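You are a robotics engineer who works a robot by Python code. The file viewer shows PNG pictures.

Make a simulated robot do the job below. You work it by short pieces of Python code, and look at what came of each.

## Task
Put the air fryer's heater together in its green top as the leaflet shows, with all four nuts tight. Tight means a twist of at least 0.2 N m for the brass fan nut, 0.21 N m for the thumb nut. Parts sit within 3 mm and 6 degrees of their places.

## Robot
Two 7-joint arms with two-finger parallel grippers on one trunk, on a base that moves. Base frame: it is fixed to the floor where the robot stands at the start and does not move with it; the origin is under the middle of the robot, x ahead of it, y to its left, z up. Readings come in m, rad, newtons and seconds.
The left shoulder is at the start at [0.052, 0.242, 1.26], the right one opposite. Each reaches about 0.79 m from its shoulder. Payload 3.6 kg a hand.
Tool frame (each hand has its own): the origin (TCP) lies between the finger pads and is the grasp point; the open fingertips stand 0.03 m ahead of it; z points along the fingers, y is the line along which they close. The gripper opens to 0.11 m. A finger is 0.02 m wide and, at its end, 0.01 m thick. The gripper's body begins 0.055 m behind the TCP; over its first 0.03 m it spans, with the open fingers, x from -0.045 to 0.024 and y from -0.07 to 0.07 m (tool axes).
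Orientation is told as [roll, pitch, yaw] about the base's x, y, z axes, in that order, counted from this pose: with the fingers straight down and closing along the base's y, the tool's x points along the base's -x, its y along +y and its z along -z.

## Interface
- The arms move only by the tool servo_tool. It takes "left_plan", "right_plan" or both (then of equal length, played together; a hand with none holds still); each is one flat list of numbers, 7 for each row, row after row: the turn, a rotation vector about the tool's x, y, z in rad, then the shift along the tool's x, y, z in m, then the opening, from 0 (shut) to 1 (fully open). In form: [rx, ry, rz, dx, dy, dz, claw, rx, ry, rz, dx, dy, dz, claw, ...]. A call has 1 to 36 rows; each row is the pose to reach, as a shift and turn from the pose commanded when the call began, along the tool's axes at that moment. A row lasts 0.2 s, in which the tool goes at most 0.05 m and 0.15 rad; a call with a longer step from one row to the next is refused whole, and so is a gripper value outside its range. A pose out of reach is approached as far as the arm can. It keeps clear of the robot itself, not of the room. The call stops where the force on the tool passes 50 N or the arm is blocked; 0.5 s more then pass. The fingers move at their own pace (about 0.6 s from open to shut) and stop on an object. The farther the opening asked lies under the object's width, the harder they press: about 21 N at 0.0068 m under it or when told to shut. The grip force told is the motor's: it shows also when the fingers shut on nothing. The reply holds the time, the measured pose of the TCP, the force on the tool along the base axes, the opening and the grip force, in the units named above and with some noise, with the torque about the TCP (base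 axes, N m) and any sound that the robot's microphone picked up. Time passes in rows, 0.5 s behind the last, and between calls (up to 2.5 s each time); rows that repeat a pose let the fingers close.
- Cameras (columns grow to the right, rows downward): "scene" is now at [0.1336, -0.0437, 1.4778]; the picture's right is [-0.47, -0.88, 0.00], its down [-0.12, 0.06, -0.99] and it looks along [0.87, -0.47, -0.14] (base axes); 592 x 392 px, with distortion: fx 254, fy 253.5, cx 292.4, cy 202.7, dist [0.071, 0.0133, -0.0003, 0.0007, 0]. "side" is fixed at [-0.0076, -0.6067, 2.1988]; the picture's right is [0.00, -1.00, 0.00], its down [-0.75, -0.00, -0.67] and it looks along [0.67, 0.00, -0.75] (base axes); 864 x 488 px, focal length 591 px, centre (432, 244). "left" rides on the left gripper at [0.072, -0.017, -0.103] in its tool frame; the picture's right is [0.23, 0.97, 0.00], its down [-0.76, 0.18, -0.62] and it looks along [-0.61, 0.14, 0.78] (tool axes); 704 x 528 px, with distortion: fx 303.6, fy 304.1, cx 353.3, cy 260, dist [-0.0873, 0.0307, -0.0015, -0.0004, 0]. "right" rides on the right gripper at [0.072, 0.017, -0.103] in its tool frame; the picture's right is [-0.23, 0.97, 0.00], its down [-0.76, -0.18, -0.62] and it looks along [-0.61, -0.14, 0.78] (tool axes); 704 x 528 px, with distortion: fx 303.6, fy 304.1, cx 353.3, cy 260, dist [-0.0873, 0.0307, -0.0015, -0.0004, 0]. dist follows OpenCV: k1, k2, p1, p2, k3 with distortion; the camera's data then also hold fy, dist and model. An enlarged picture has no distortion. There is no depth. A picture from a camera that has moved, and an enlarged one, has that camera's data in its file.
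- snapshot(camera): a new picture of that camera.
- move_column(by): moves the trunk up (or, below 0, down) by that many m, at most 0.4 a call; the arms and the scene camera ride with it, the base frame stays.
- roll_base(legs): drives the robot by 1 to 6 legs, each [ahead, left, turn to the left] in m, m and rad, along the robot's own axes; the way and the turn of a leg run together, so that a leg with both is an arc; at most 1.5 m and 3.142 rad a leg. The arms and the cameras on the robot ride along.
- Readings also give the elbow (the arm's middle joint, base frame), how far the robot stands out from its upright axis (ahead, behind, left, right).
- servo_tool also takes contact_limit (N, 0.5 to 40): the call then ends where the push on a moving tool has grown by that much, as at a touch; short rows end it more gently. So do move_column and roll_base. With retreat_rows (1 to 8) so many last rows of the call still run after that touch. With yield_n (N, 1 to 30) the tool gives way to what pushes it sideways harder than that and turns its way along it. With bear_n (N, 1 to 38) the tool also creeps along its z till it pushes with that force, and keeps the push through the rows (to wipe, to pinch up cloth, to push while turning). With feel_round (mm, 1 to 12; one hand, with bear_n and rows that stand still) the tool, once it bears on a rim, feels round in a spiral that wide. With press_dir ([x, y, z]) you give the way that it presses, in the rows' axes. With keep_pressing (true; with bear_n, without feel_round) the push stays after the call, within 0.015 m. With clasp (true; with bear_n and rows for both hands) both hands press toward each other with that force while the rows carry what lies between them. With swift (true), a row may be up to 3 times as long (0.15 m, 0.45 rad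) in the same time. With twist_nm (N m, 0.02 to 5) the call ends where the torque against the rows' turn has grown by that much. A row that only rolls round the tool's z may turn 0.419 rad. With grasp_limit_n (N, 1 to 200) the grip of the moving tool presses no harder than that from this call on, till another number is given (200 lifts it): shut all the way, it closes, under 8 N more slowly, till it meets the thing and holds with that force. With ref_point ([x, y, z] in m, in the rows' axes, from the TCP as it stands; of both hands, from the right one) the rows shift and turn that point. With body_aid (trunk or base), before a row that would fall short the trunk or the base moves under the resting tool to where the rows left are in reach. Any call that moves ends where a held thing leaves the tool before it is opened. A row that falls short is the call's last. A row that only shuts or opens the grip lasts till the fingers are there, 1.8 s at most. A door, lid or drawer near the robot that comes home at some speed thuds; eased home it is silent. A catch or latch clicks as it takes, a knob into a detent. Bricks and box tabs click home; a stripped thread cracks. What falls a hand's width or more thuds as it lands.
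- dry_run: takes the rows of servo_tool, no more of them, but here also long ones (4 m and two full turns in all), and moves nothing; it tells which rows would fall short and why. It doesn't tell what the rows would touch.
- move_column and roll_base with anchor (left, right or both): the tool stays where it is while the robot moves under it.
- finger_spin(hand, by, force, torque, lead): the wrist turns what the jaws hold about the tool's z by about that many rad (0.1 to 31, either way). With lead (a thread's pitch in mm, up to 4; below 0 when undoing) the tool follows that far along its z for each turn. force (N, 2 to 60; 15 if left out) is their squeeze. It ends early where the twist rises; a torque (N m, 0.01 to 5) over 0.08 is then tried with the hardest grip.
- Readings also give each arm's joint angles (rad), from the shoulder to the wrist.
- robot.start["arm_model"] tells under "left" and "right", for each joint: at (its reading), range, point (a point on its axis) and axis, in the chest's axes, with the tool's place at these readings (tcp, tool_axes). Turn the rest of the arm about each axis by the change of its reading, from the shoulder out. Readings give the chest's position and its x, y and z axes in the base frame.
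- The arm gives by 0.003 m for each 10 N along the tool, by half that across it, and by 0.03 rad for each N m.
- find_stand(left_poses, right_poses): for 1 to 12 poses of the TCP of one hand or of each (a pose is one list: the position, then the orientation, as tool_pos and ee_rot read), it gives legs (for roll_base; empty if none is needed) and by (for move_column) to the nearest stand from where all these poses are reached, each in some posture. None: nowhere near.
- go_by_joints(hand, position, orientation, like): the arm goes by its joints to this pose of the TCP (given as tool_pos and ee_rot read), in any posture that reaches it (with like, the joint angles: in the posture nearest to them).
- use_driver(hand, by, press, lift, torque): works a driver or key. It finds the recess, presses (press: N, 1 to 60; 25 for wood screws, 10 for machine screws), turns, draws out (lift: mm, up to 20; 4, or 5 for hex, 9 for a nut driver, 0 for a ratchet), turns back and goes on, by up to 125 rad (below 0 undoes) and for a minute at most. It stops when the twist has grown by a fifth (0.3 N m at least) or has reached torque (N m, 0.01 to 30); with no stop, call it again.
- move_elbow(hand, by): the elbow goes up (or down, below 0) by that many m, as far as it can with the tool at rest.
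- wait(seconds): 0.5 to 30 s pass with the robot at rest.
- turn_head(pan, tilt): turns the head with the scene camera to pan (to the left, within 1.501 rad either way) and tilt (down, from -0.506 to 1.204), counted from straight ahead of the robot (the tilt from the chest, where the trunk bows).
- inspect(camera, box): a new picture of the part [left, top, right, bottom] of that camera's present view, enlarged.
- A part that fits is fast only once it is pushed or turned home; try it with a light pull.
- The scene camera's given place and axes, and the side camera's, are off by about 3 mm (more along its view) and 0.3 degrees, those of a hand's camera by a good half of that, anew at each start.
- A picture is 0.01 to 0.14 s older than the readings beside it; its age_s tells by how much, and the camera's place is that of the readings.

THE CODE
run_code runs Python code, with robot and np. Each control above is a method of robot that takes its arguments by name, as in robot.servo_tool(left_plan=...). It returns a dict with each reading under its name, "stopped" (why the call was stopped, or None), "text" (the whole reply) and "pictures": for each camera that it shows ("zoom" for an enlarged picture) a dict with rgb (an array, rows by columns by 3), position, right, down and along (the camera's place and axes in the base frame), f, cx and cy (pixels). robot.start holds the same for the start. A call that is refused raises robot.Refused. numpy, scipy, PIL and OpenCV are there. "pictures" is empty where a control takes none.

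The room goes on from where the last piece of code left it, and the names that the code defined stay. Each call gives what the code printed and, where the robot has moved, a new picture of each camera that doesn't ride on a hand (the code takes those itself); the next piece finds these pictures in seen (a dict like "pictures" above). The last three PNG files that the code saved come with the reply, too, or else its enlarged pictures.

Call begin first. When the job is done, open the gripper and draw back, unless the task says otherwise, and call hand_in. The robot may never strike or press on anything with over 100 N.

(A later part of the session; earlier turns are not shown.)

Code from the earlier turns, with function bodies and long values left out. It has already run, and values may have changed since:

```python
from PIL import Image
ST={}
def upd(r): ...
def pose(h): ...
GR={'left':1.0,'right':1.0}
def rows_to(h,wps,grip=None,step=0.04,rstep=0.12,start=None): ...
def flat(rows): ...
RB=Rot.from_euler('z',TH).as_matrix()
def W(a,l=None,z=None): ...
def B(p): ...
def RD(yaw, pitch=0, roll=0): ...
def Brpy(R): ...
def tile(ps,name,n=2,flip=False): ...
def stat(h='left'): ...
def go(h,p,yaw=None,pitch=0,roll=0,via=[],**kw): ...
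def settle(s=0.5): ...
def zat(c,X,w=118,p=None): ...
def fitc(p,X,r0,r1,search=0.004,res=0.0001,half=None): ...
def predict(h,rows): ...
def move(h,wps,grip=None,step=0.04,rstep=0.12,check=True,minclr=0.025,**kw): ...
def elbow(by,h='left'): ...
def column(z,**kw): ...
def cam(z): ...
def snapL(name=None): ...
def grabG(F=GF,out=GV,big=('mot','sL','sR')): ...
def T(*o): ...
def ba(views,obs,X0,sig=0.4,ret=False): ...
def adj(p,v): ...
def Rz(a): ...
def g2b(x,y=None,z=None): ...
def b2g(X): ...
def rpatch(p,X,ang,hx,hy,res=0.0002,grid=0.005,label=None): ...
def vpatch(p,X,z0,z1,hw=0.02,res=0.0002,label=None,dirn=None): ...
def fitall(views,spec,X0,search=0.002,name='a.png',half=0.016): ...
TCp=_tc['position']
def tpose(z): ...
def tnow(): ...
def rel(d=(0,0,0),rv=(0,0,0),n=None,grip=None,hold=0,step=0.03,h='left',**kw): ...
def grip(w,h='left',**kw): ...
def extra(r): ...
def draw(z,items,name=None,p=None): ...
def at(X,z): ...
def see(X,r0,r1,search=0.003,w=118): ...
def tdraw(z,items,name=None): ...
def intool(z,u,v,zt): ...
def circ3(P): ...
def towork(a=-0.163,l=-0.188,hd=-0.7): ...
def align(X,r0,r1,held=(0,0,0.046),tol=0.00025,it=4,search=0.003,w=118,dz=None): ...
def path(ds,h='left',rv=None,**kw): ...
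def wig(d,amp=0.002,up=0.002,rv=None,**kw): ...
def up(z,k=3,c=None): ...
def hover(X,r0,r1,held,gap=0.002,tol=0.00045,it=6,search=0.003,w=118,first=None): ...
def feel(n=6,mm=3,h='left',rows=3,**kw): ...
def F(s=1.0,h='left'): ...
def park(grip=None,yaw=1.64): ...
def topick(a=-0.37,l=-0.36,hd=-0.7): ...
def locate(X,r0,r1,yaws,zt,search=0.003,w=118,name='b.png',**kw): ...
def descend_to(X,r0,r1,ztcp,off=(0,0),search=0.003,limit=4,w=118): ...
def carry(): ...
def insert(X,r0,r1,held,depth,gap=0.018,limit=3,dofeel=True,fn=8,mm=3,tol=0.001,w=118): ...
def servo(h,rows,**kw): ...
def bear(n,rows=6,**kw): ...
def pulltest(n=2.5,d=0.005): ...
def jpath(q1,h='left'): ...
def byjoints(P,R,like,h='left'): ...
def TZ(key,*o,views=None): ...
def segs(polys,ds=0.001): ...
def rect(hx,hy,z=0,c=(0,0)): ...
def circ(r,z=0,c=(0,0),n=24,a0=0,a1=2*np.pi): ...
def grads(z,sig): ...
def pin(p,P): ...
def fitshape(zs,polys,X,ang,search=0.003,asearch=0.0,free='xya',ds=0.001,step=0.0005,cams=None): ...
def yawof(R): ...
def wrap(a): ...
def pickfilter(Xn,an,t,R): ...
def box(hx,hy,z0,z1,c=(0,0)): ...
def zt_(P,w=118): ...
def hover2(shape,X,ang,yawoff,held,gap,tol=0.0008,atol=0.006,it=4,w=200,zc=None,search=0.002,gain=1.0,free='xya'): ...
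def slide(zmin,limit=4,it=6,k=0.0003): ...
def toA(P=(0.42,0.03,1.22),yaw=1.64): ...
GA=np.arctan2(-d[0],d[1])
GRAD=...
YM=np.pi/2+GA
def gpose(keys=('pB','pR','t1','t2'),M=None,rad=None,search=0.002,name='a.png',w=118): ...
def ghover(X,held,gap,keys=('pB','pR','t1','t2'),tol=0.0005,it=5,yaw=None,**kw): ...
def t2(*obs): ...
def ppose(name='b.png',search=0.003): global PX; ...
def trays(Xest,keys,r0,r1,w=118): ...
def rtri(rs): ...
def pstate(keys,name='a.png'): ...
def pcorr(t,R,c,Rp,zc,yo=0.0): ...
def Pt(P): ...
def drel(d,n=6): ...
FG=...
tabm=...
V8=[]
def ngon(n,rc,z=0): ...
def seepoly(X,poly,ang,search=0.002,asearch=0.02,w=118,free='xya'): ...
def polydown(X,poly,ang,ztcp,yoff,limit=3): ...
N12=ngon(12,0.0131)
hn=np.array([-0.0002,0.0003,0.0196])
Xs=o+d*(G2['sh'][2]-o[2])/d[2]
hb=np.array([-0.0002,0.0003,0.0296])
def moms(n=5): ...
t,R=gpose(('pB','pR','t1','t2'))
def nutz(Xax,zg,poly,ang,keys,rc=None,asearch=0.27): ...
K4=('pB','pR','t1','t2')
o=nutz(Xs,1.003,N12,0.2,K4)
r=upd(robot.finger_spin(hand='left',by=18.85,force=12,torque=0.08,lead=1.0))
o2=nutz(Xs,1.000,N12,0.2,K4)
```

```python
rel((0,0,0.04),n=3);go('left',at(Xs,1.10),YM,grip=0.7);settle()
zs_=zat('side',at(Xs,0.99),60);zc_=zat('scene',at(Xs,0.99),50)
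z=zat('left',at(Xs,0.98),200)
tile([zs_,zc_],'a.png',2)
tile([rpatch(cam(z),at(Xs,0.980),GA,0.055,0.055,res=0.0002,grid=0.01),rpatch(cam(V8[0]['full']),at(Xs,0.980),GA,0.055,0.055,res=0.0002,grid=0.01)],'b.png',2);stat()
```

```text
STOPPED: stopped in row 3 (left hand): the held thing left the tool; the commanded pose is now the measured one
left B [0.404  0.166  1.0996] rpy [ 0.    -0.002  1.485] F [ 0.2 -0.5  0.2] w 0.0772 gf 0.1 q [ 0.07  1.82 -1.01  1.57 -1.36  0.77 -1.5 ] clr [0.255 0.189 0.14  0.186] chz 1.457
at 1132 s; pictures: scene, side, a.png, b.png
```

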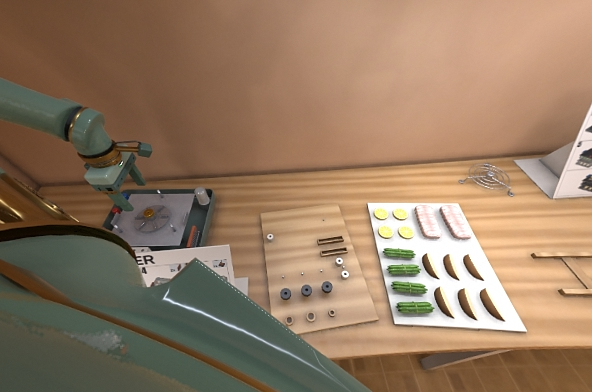

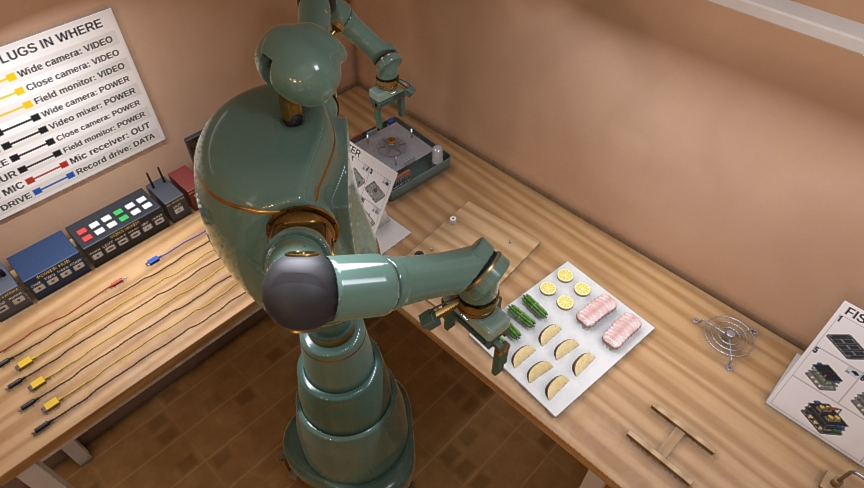

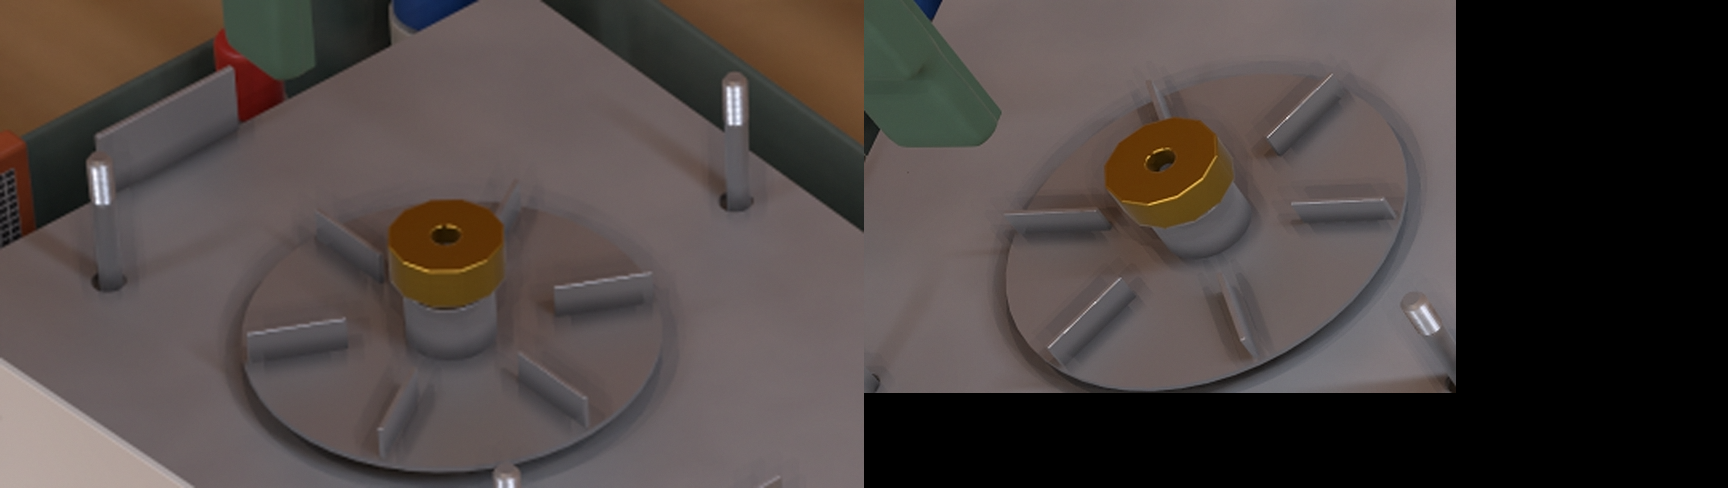

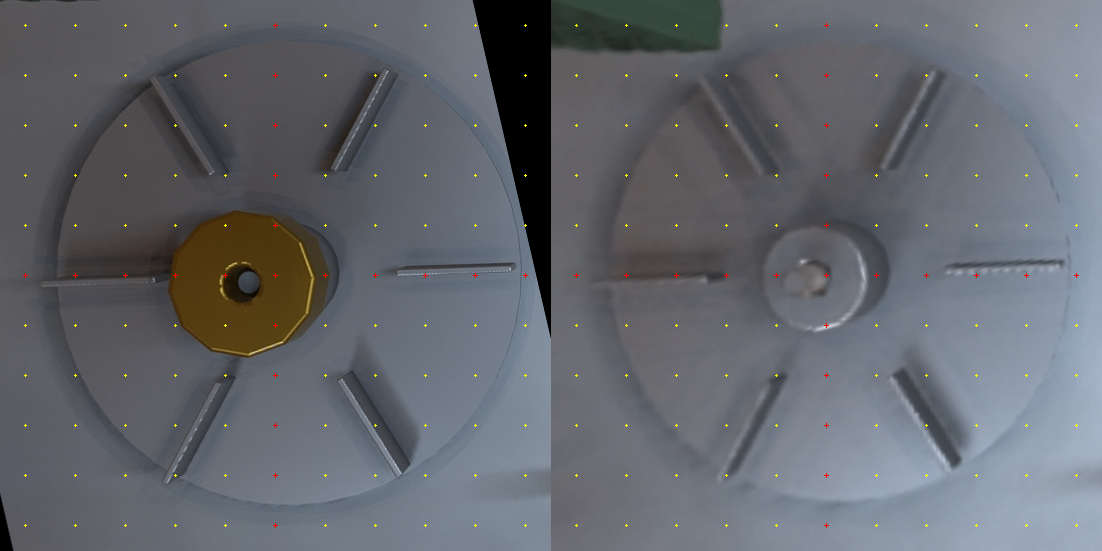

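```python
print(ST.get('heard'))
def spin(**kw):
    r=upd(robot.finger_spin(hand='left',**kw));GR['left']=float(r['left_grip_width'])/0.11
    print(r['text'].split('head pan')[1].split('\n',1)[1]);stat();return r
FG3=dict(FG);FG3.pop('hC');FG3['nut']=at(Xs,1.0005);FG3['fan']=at(Xs,0.973)
V9=[];grabG(FG3,V9,big=('tabL','tabR','fan'))
go('left',(0.40,0.19,1.10),3.0,grip=0.9);grabG(FG3,V9,big=('tabL','tabR','fan'))
go('left',(0.40,0.17,1.12),4.0,grip=0.9);grabG(FG3,V9,big=('tabL','tabR','fan'))
spec={k:(k,*GRAD[k]) for k in ('pB','pL','pR','t1','t2')};spec['sh']=('nut',0.0017,0.0023)
P9,vv=fitall(V9,spec,FG3,search=0.002)
for k in P9: print(k,P9[k],((P9[k]-FG3[k])*1000).round(1))
vis=[]
for k,m,a_ in (('tabL',tabm,GA),('tabR',tabm,GA),('nut',N12,0.0),('fan',circ(0.048) if False else ngon(48,0.048),0)):
    ii=[i for i in range(len(V9)) if k in V9[i]]
    X,an,vs=fitshape([V9[i][k] for i in ii],m,FG3[k],a_,search=0.001,asearch=0.05 if k=='nut' else 0,free='xyza',cams=[adj(V9[i][k],vv[i]) for i in ii]);print(k,b2g(X),an);vis+=vs[:1]
tile(vis,'b.png',2);stat()
```

```text
snap
['full', 'pB', 'pL', 'pR', 'sh', 't1', 't2', 'tabL', 'nut', 'fan']
['full', 'pL', 'pR', 'sh', 't1', 't2', 'tabL', 'tabR', 'nut', 'fan']
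['full', 'pB', 'pL', 'pR', 'sh', 't1', 't2', 'tabR', 'nut', 'fan']
ba rms 2.09 bad [('pR', 1, array([ 0.3, -9.3])), ('t1', 1, array([-2.4,  0. ])), ('t2', 0, array([-2.3, -0.2])), ('t2', 1, array([3.1, 0.4])), ('t2', 2, array([-6.4, -0.1]))]
pB [0.4891 0.1608 1.0025] [-0.2 -0.2  1.3]
pL [0.3694 0.244  1.0027] [ 0.7 -0.6  1.2]
pR [0.3569 0.0984 1.0023] [0.5 0.1 0.8]
t1 [0.2966 0.1659 0.9765] [ 1.1 -0.2  1.2]
t2 [0.2997 0.1868 0.9784] [ 2.4 -1.   3.1]
sh [0.4048 0.1677 0.9974] [ 0.6 -0.5  1.1]
tabL [-0.0043  0.0978  0.9837] -0.07864222784720118
tabR [-0.0055 -0.0985  0.983 ] -0.08129211144496483
nut [-0.0004 -0.0003  1.0008] 0.020425098362348182
fan [-0.0001 -0.0003  0.9729] -0.0007568384339479042
left B [0.4    0.1697 1.1192] rpy [ 0.     0.002 -2.283] F [ 0.3 -0.5  0.4] w 0.0993 gf 0.1 q [-0.2   1.96 -0.89  1.62 -1.06  0.64  0.91] clr [0.265 0.202 0.14  0.24 ] chz 1.457
at 1139 s; pictures: scene, side, a.png, b.png
```

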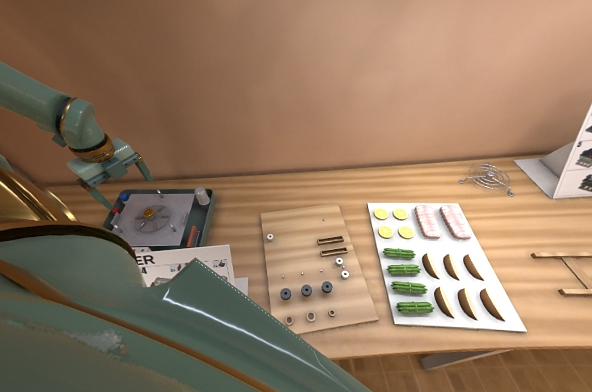

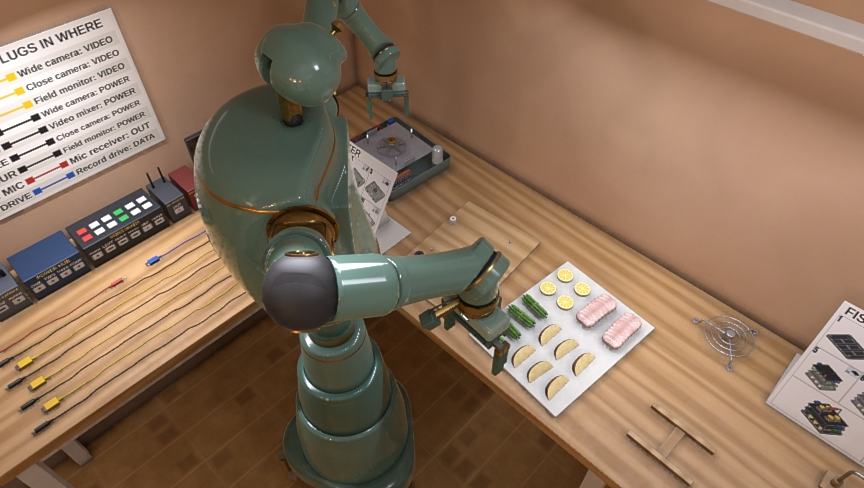

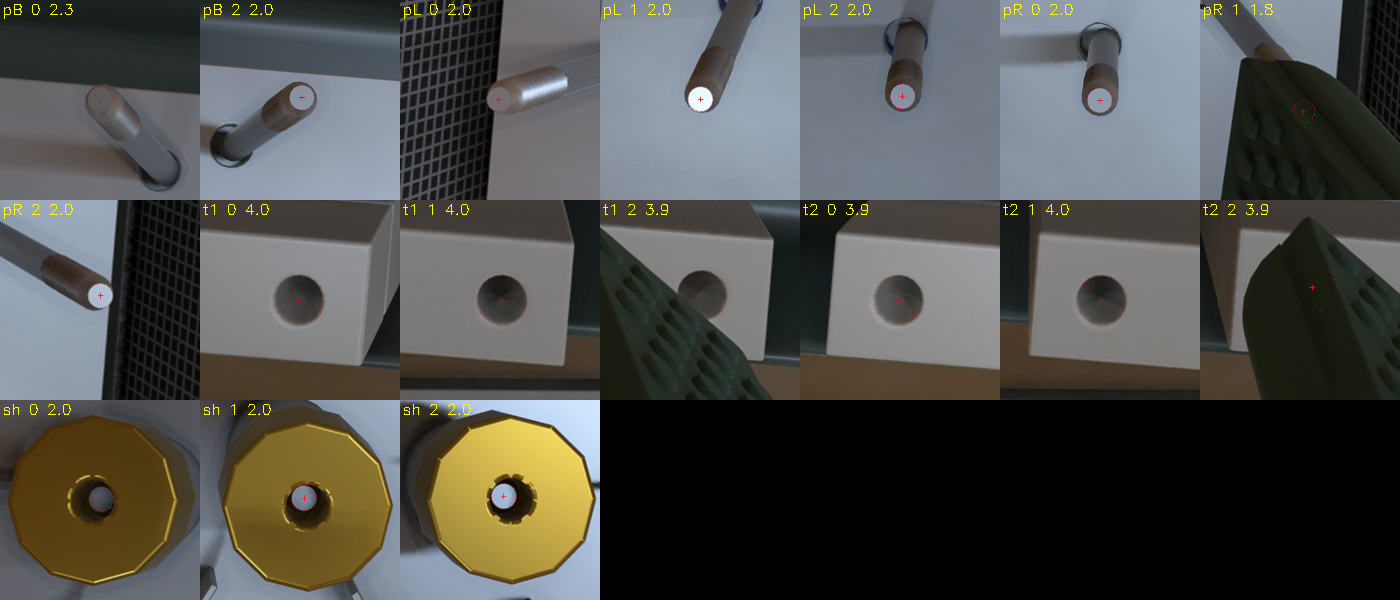

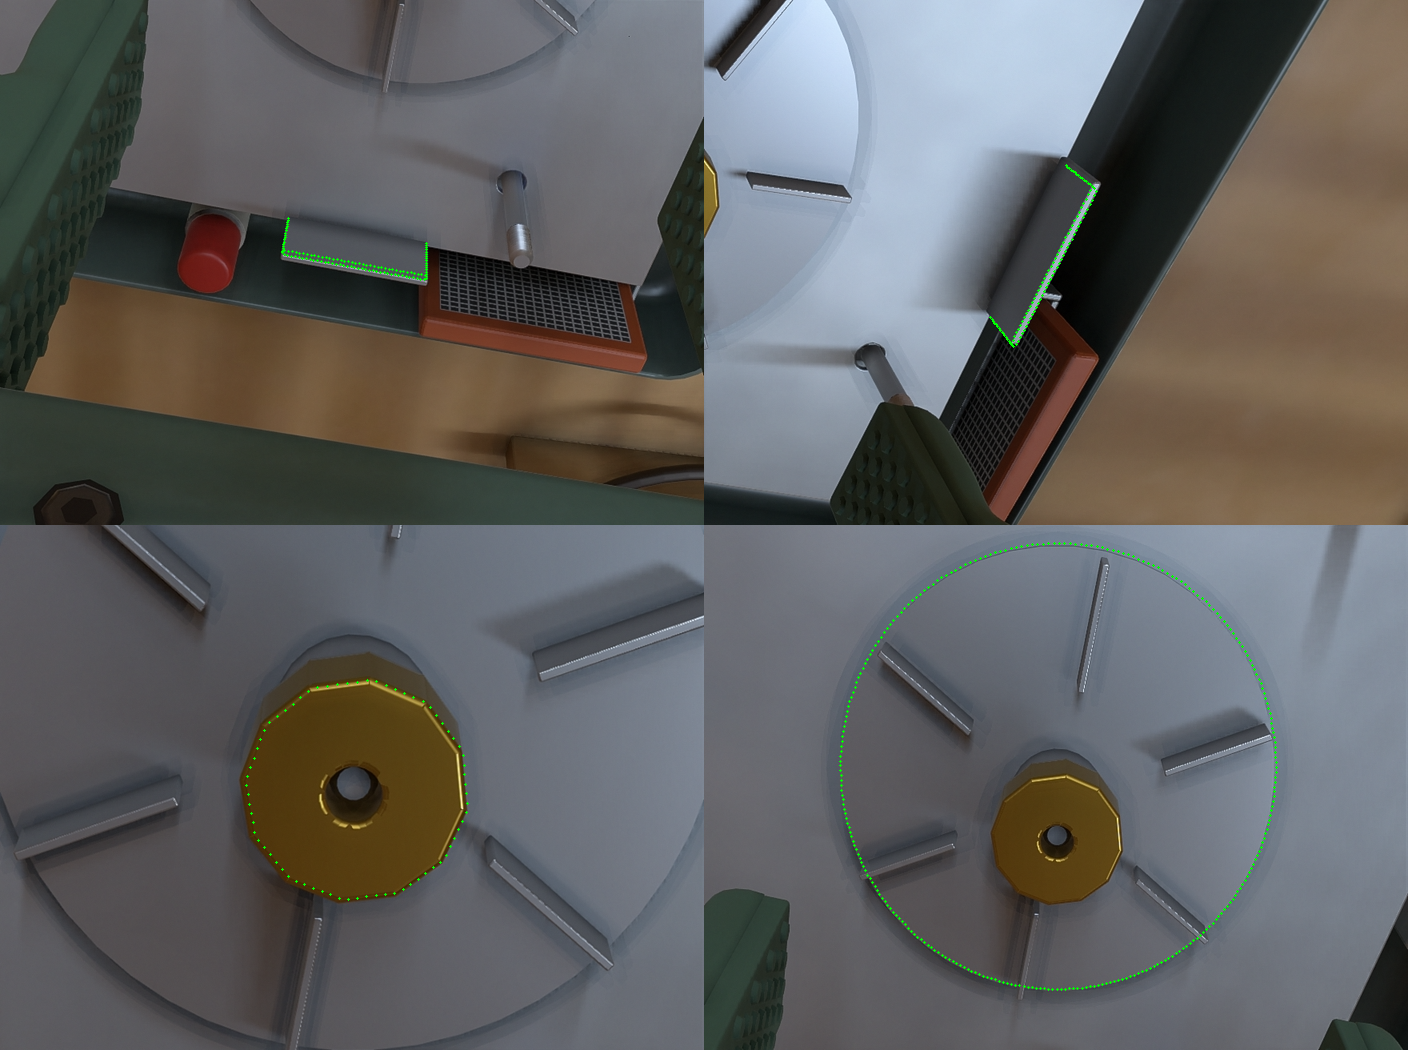

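```python
go('left',(0.40,0.08,1.20),1.64,grip=0.036/0.11,via=[(W(0.40,0.15,1.17),RD(2.8))]);toA()
an=0.02;YB=an+np.pi/12+2*np.pi/6+np.pi/6;print(YB)
go('left',at(Xs,1.06),YB,via=[(W(0.404,0.13,1.14),None)])
X,an,t,R,v,z=polydown(at(Xs,1.0003),N12,an,1.0195,np.pi/12+np.pi/2)
tile([v],'b.png',1);stat()
```

```text
jpath min [0.3825 0.03   1.1862] max [0.42   0.1132 1.22  ] clr [0.1967 0.1966 0.1228 0.2167]
None
left B [0.4212 0.0304 1.2208] rpy [0.    0.    1.639] F [-1.1 -0.5  0.2] w 0.0358 gf 0.0 q [ 1.82  1.7  -1.91  1.83 -2.18  1.78 -1.22] clr [0.204 0.204 0.164 0.253] chz 1.4505
1.8525957145940457
in tool [ 0.94 -0.46 19.02] dyaw 0.002 [0.404  0.169  1.0193] [-0.2 -0.1 -0. ]
left B [0.4029 0.1686 1.0193] rpy [-0.003 -0.003  1.847] F [ 0.4  0.3 -0.3] w 0.0358 gf 0.2 q [ 1.66  1.62 -2.54  1.4  -1.59  0.81 -1.11] clr [0.193 0.132 0.122 0.208] chz 1.4495
at 1154 s; pictures: scene, side, b.png
```

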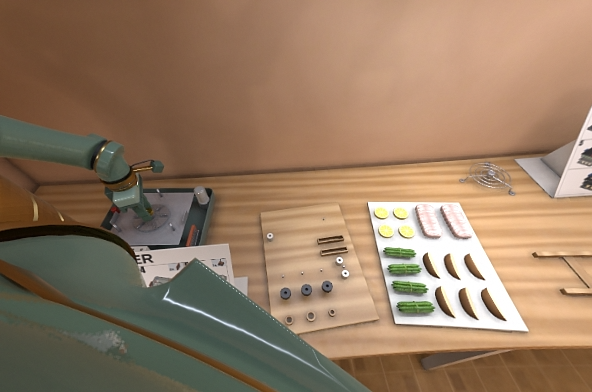

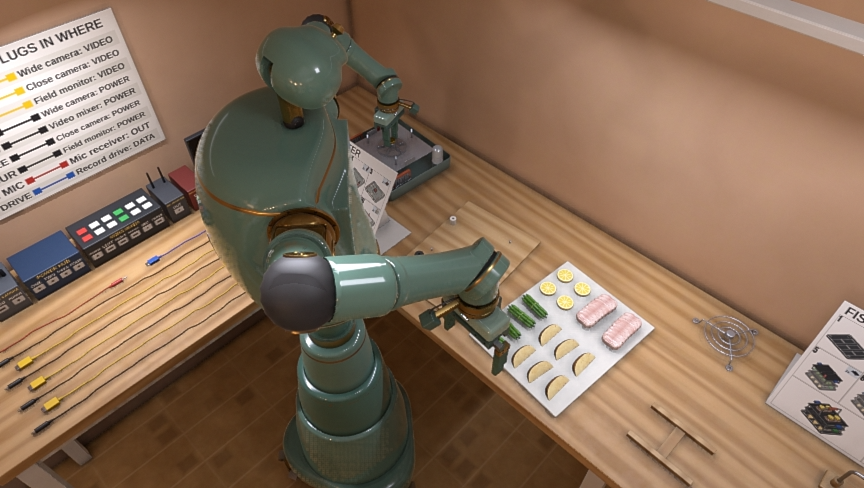

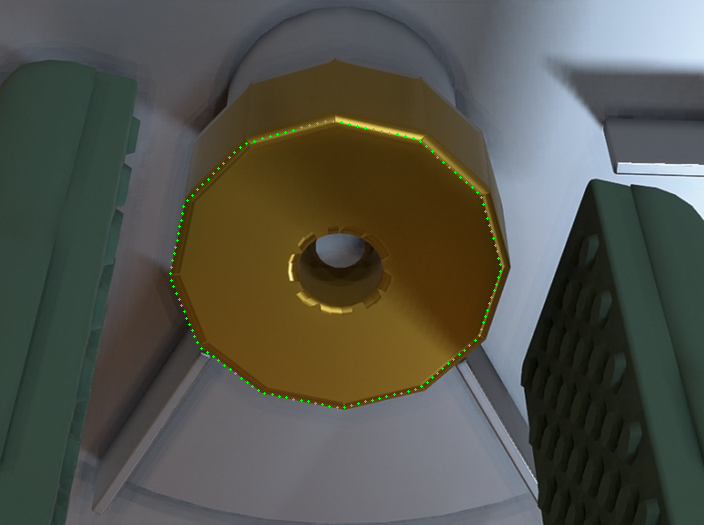

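```python
def trim(X,poly,an,tol=0.0004,it=4,goal=(0,0.0002)):
    for i in range(it):
        settle(0.5);X,an,t,R,v,z=seepoly(X,poly,an);e=R.T@(X-t);print('trim',(e*1000).round(2),R[:2,2].round(4))
        d=R@np.array([e[0]-goal[0],e[1]-goal[1],0])
        if np.linalg.norm(d)<tol or i==it-1: break
        rv=np.cross(R[:,2],[0,0,-1.]);rv=rv if np.linalg.norm(rv)>0.004 else rv*0
        d=d-np.cross(rv,R@np.array([0,0,e[2]]))
        path([(d[0]*0.8,d[1]*0.8,0.003),(d[0]*0.8,d[1]*0.8,0)],rv=rv)
    return X,an,t,R,v,z
X,an,t,R,v,z=trim(X,N12,an)
grip(0,grasp_limit_n=200);print(F(),moms());stat()
rows=[[0,0,0.04*i,0,0,0.001*0.04*i/6.283,0] for i in range(1,21)]
r=servo('left',rows,twist_nm=0.15);print(extra(r));print(F(),moms());stat()
```

```text
trim [ 0.77 -0.02 19.07] [0.0031 0.0034]
trim [-0.07 -1.18 19.86] [ 0.0015 -0.0046]
trim [-0.39  0.66 19.15] [-0.0038  0.0043]
trim [-0.07 -0.26 19.  ] [ 0.002 -0.005]
[0.0162 0.3886 0.82  ] [ 0.0052 -0.0199  0.004 ]
left B [0.4034 0.168  1.0184] rpy [0.    0.006 1.847] F [-0.5  0.6  0.9] w 0.0255 gf 20.9 q [ 1.66  1.61 -2.53  1.4  -1.57  0.81 -1.12] clr [0.193 0.133 0.122 0.209] chz 1.4495
["left joints allow a turn about the tool's z of: [1.047, -4.887]"]
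[ 2.0625 -0.4231  1.73  ] [-0.0054 -0.0494  0.046 ]
left B [0.4033 0.1682 1.0186] rpy [-0.007 -0.001  1.05 ] F [2.6 0.6 1. ] w 0.0255 gf 21.2 q [ 1.57  1.6  -2.47  1.39 -1.55  0.78 -1.92] clr [0.198 0.136 0.124 0.153] chz 1.4533
at 1172 s; pictures: scene, side, 2201_zoom.png, 2205_zoom.png, 2209_zoom.png
```

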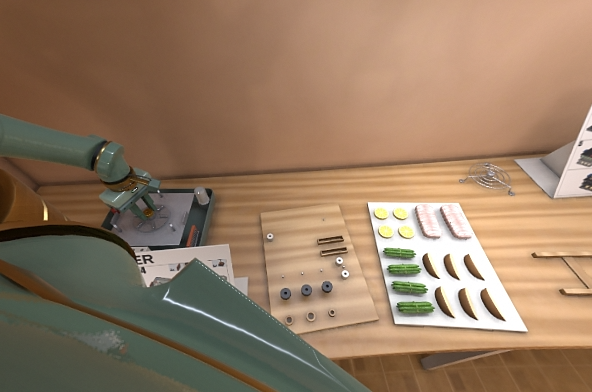

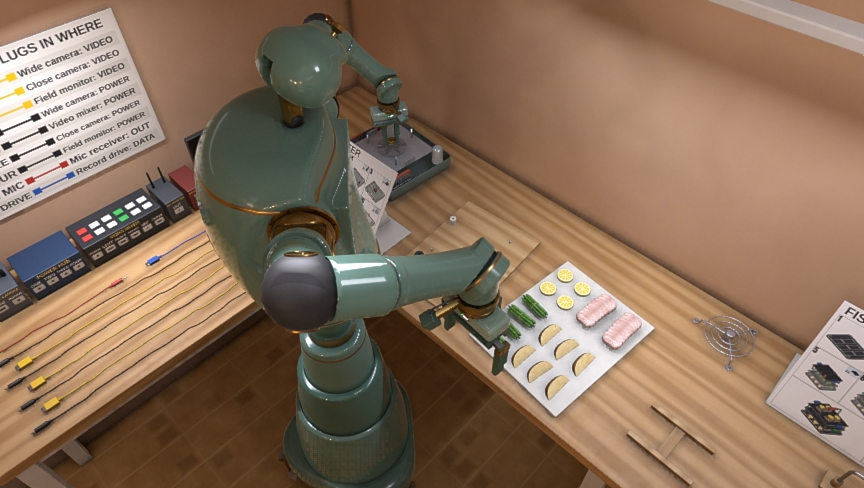

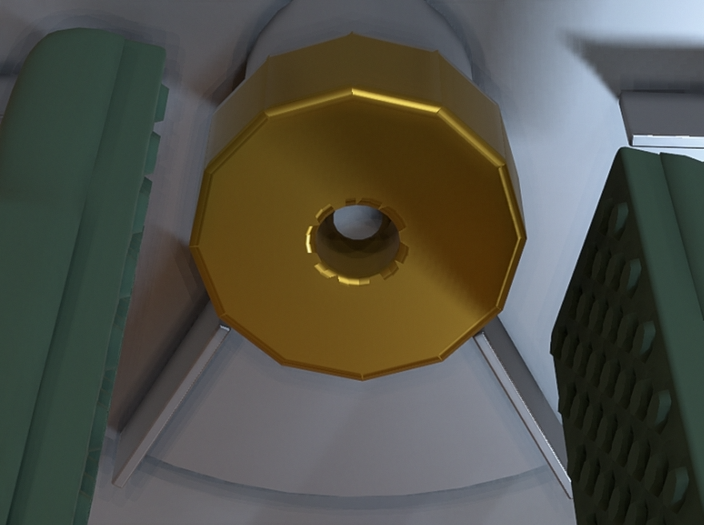

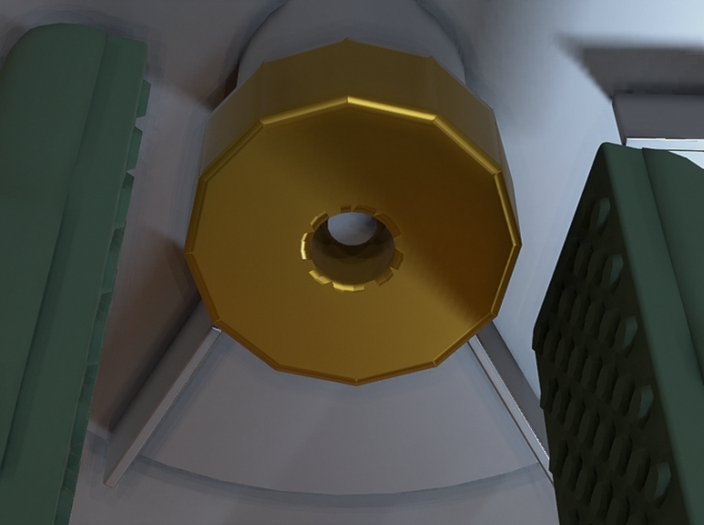

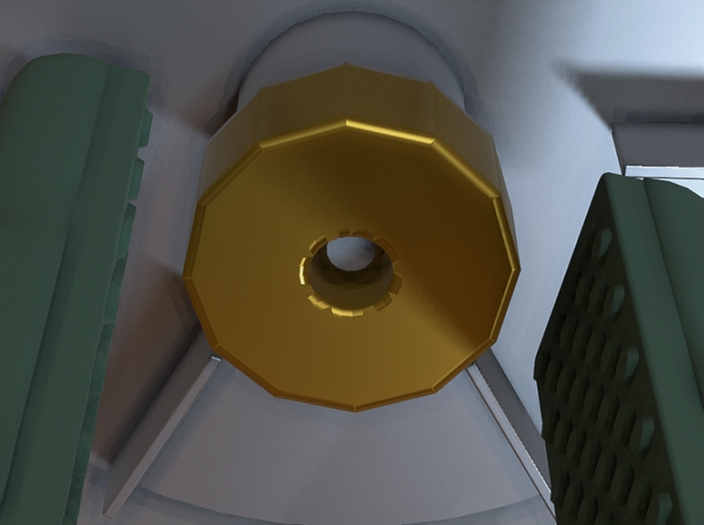

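```python
rel((0.0005,0,0.0004));print(F())
r=spin(by=15,force=15,torque=0.14,lead=1.0)
ky=K4 if 0.9<Brpy(pose('left')[1])[2]<2.1 else ('pL','pR','red')
o2=nutz(Xs,0.998,N12,0.2,ky)
tile([o2[5],snapL()],'b.png',2)
```

```text
[ 0.4425 -0.4347  0.08  ]
fingers rolled: 0.017
strokes: 2
stopped: the twist at the wrist rose to the torque asked for
left B [0.4055 0.1663 1.019 ] rpy [-0.     0.002  0.851] F [-0.3  0.2  0. ] w 0.0406 gf 0.0 q [ 1.54  1.59 -2.44  1.38 -1.53  0.79 -2.12] clr [0.198 0.138 0.125 0.143] chz 1.4533
gpose res [ 0.3  0.1 -0.5 -0.1] dx [-0.84 -0.89  2.18  0.01  0.03 -2.88]
nut top z by size 1.0034, by axis 0.9994 in tool [ 0.58  0.37 17.9 ] ang 0.150 tcp [0.405  0.1651 1.0213] tilt [-0.0013 -0.0018]
at 1183 s; pictures: scene, side, b.png
```

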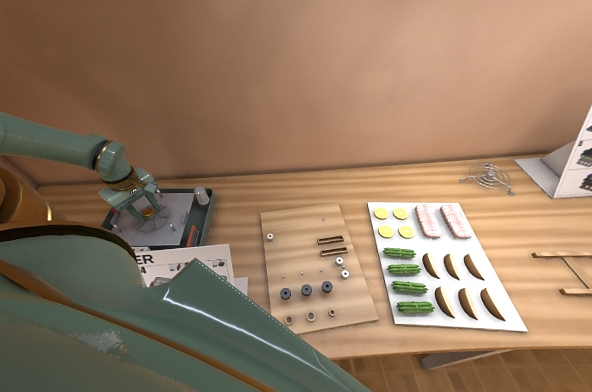

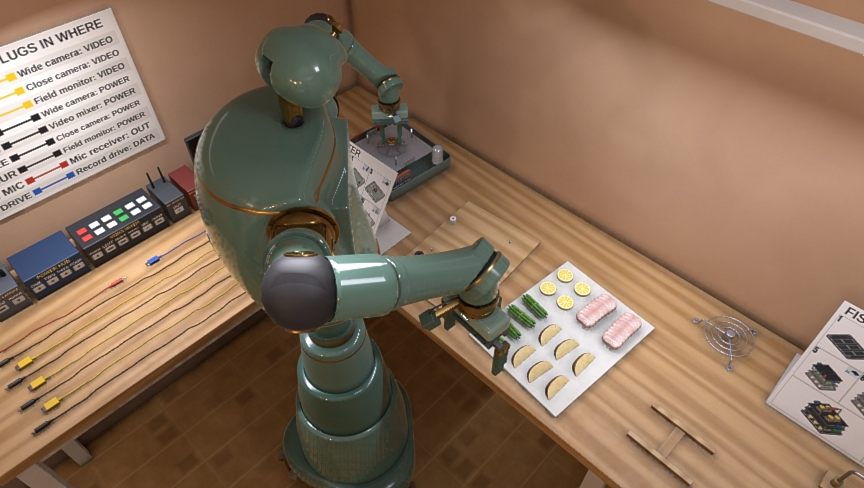

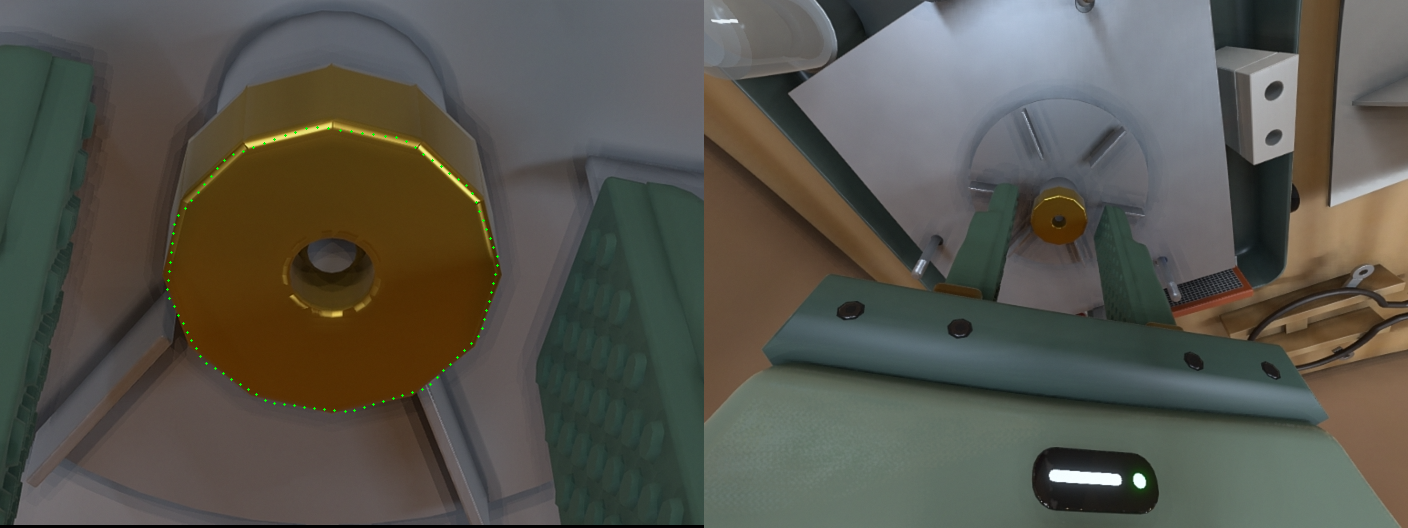

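```python
z=zat('left',at(Xs,0.98),260)
im1=rpatch(cam(z),at(Xs,0.980),GA,0.055,0.055,res=0.0002,grid=0.01)
zz_=zat('left',at(Xs,0.998),60)
t,R=tpose(zz_);X,an,vis=fitshape(zat('left',at(Xs,0.9995),118),N12,at(Xs,0.9995),0.0,search=0.002,asearch=0.27,free='xyza',ds=0.0006);print(X,an, wrap(an+np.pi/12-Brpy(RB@R)[2])%(np.pi/6))
c1,r1,v1=fitc(cam(zz_),at(Xs,0.9962),0.0017,0.0023,0.002);print(c1,r1)
tile([im1,vis[0],zz_,zat('side',at(Xs,0.99),60)['rgb'][:,100:800]],'b.png',2)
```

```text
[0.4054 0.1662 1.0007] 0.03728670490877642 0.49535288353378193
[0.4056 0.1666 0.9962] 0.0017389805930479378
at 1183 s; pictures: b.png
```

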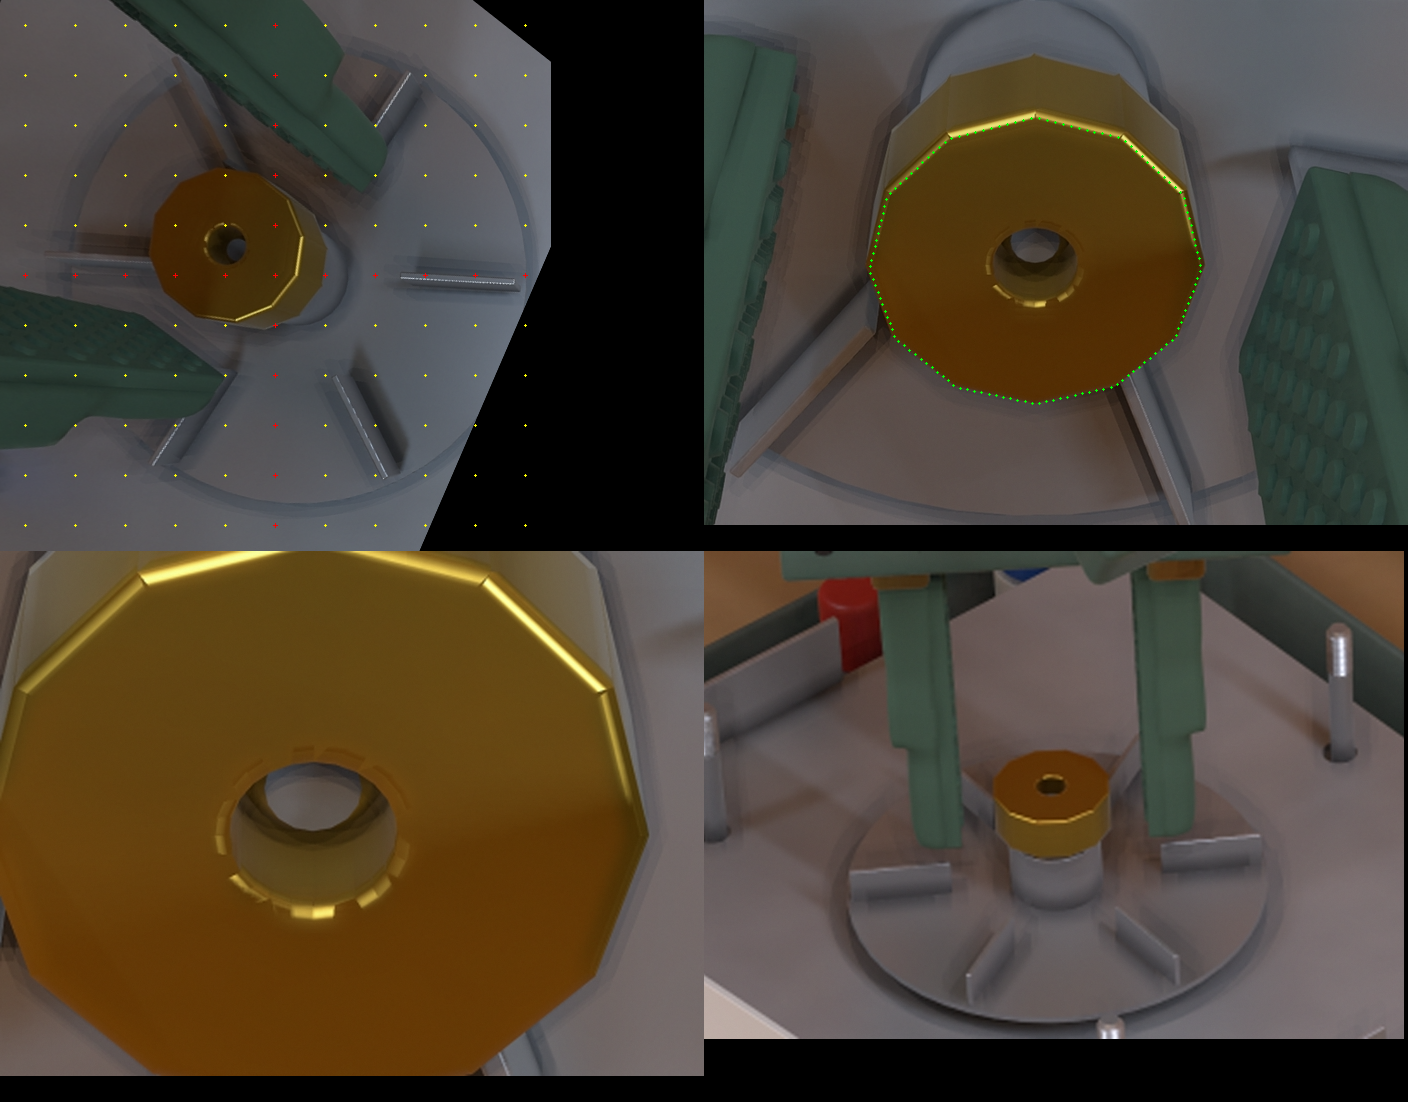

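```python
rel((0,0,0.05),n=3);go('left',(0.40,0.0,1.14),np.pi/2,grip=0.9,via=[(W(0.404,0.15,1.13),None)]);stat()
for pit in (0.8,-0.8):
    R=RB.T@RD(np.pi/2,pit);print(pit,'tool z',R[:,2].round(2),'x',R[:,0].round(2))
pit=-0.8
P=np.array([0.40,-0.10,1.04])
rows=rows_to('left',[(W(0.40,-0.10,1.12),RD(np.pi/2,pit)),(W(P),RD(np.pi/2,pit))],None,0.04,0.12)
print(robot.dry_run(left_plan=flat(rows))['text'],predict('left',rows))
```

```text
left B [ 0.4017 -0.0005  1.1395] rpy [ 0.    -0.002  1.574] F [-0.2  0.2  0.9] w 0.0992 gf 0.0 q [ 1.5   1.59 -1.9   1.84 -2.08  1.4  -0.99] clr [0.211 0.192 0.14  0.197] chz 1.4552
0.8 tool z [-0.   -0.72 -0.7 ] x [-0.   -0.7   0.72]
-0.8 tool z [ 0.    0.72 -0.7 ] x [-0.   -0.7  -0.72]
every row is in reach (array([0.1599, 0.1427, 0.1218, 0.1901]), array([ 1.2746,  0.7006, -2.0627,  1.2272, -2.4361,  1.9869, -0.8626]))
at 1186 s; pictures: scene, side
```

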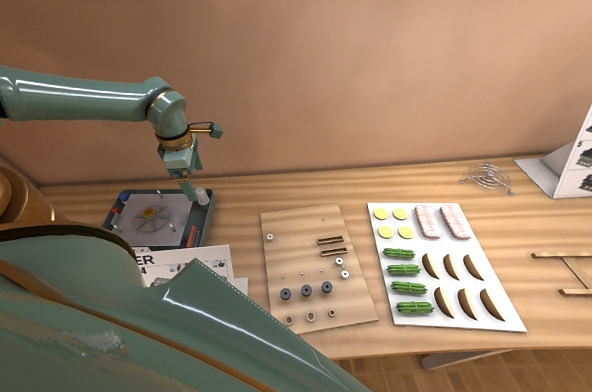

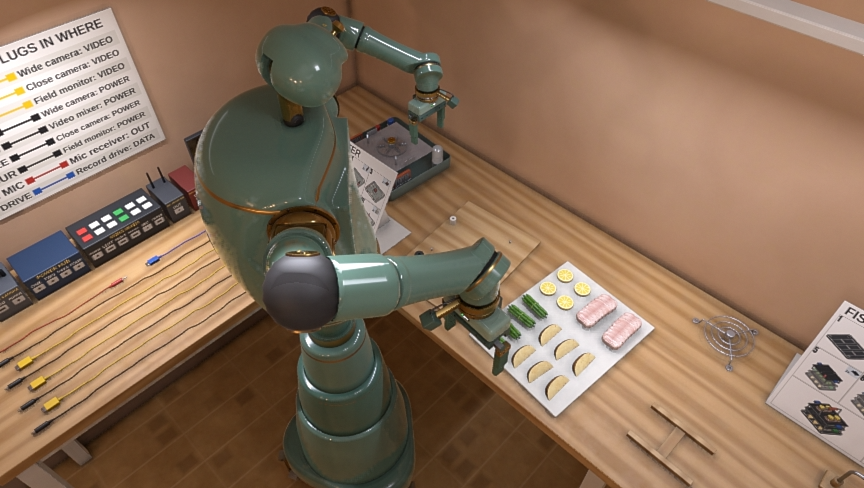

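```python
def lowview(z=1.0,a=0.40):
    move('left',[(W(a,-0.10,1.12),RD(np.pi/2,-0.8)),(W(a,-0.10,z),RD(np.pi/2,-0.8))],grip=1.0);settle();stat()
lowview()
p=snapL();z=zat('left',at(Xs,0.985),118);
tile([p,z],'a.png',2,flip=True)
Image.fromarray(vpatch(cam(z),Xs,0.96,1.01,0.03,0.0001)).save('b.png')
```

```text
left B [ 0.3991 -0.0997  1.0005] rpy [ 0.005 -0.799  1.567] F [ 0.8 -0.5  0.4] w 0.1098 gf 0.0 q [ 1.17  0.62 -2.04  1.06 -2.4   1.89 -0.87] clr [0.135 0.121 0.115 0.198] chz 1.4556
at 1189 s; pictures: scene, side, a.png, b.png
```

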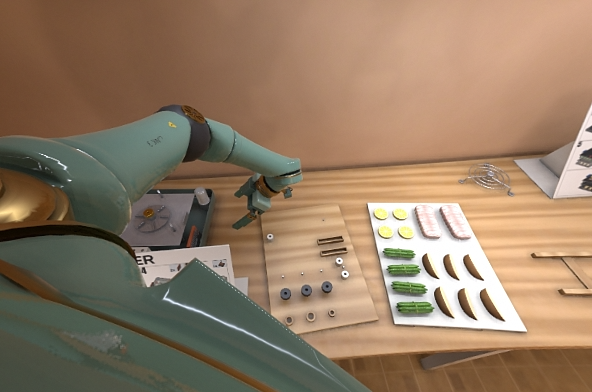

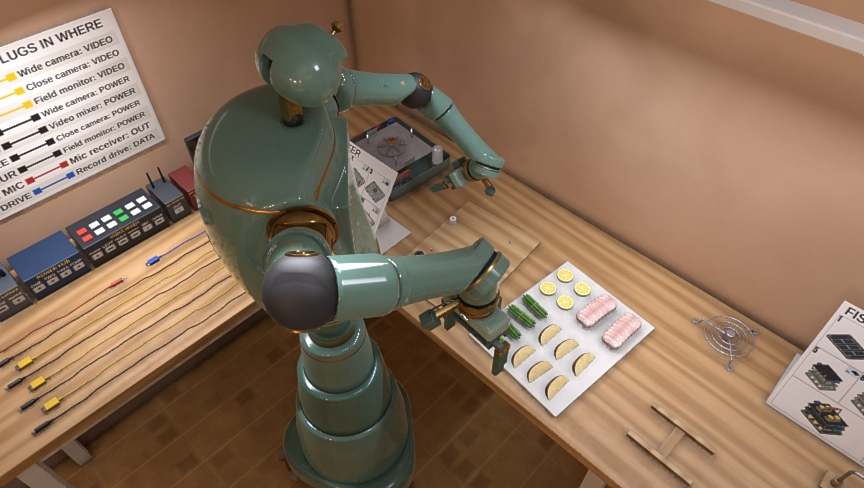

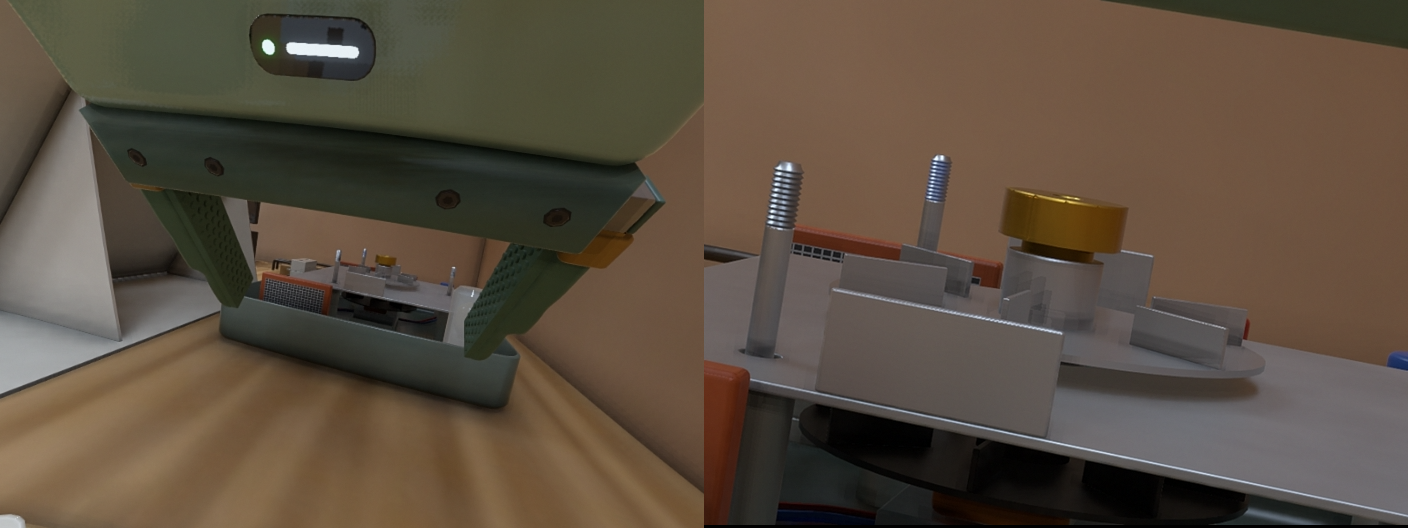

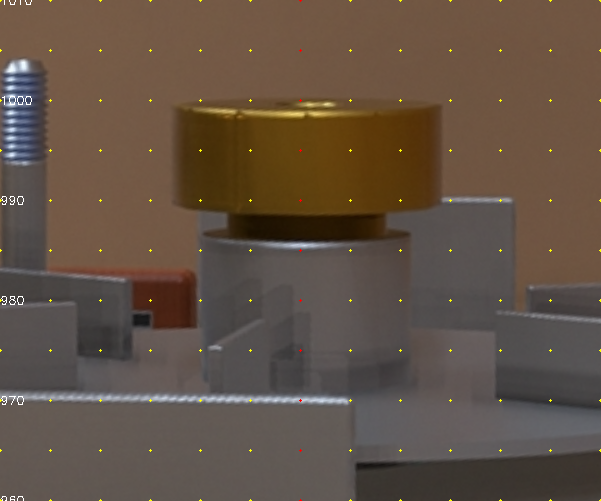

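```python
def unlow():
    p=B(pose('left')[0]);move('left',[(W(p[0],-0.10,1.12),RD(np.pi/2,-0.8)),(W(0.40,0.0,1.15),RD(np.pi/2))],grip=0.036/0.11)
unlow();an=0.037;yo=np.pi/12+4*np.pi/6
go('left',at(Xs,1.06),an+yo,via=[(W(0.404,0.13,1.14),None)])
X,an,t,R,v,z=polydown(at(Xs,1.0003),N12,an,1.0195,yo)
X,an,t,R,v,z=trim(X,N12,an,it=3)
m0=moms(4);grip(0,grasp_limit_n=200);print(F(),moms(4)-m0);stat();y0=Brpy(pose('left')[1])[2]
rows=[[0,0,0.015*i,0,0,0,0] for i in range(1,31)]
r=servo('left',rows,twist_nm=0.28);print(extra(r),np.array(r['left_moment'])@RB-m0,'turned',y0-Brpy(pose('left')[1])[2]);print(F(0.5),moms(4)-m0);stat()
tile([z,zt_(hn)],'b.png',2)
```

```text
in tool [ 0.04 -0.7  20.45] dyaw 0.002 [0.4042 0.1664 1.0208] [-0.1  0.   0.6]
trim [ 0.02 -0.69 20.49] [ 0.0012 -0.004 ]
trim [ 0.08  0.58 20.84] [ 0.0004 -0.0037]
[-0.0618  0.0792  0.82  ] [-0.0067  0.0143 -0.0125]
left B [0.404  0.1677 1.0209] rpy [0.002 0.003 2.4  ] F [ 0.4 -0.3  0.7] w 0.0255 gf 20.8 q [ 1.36  1.59 -2.27  1.38 -1.52  0.78 -0.58] clr [0.2   0.138 0.123 0.244] chz 1.4543
["left joints allow a turn about the tool's z of: [1.92, -4.014]"] [0.0752 0.0407 0.115 ] turned 0.4439999999999995
[-0.4494  2.8609  1.18  ] [0.0763 0.0106 0.0575]
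left B [0.4042 0.1674 1.0208] rpy [-0.003 -0.001  1.949] F [-1.6  2.9  1.5] w 0.0255 gf 20.7 q [ 1.33  1.59 -2.24  1.39 -1.54  0.78 -1.01] clr [0.2   0.138 0.124 0.218] chz 1.4543
at 1219 s; pictures: scene, side, b.png
```

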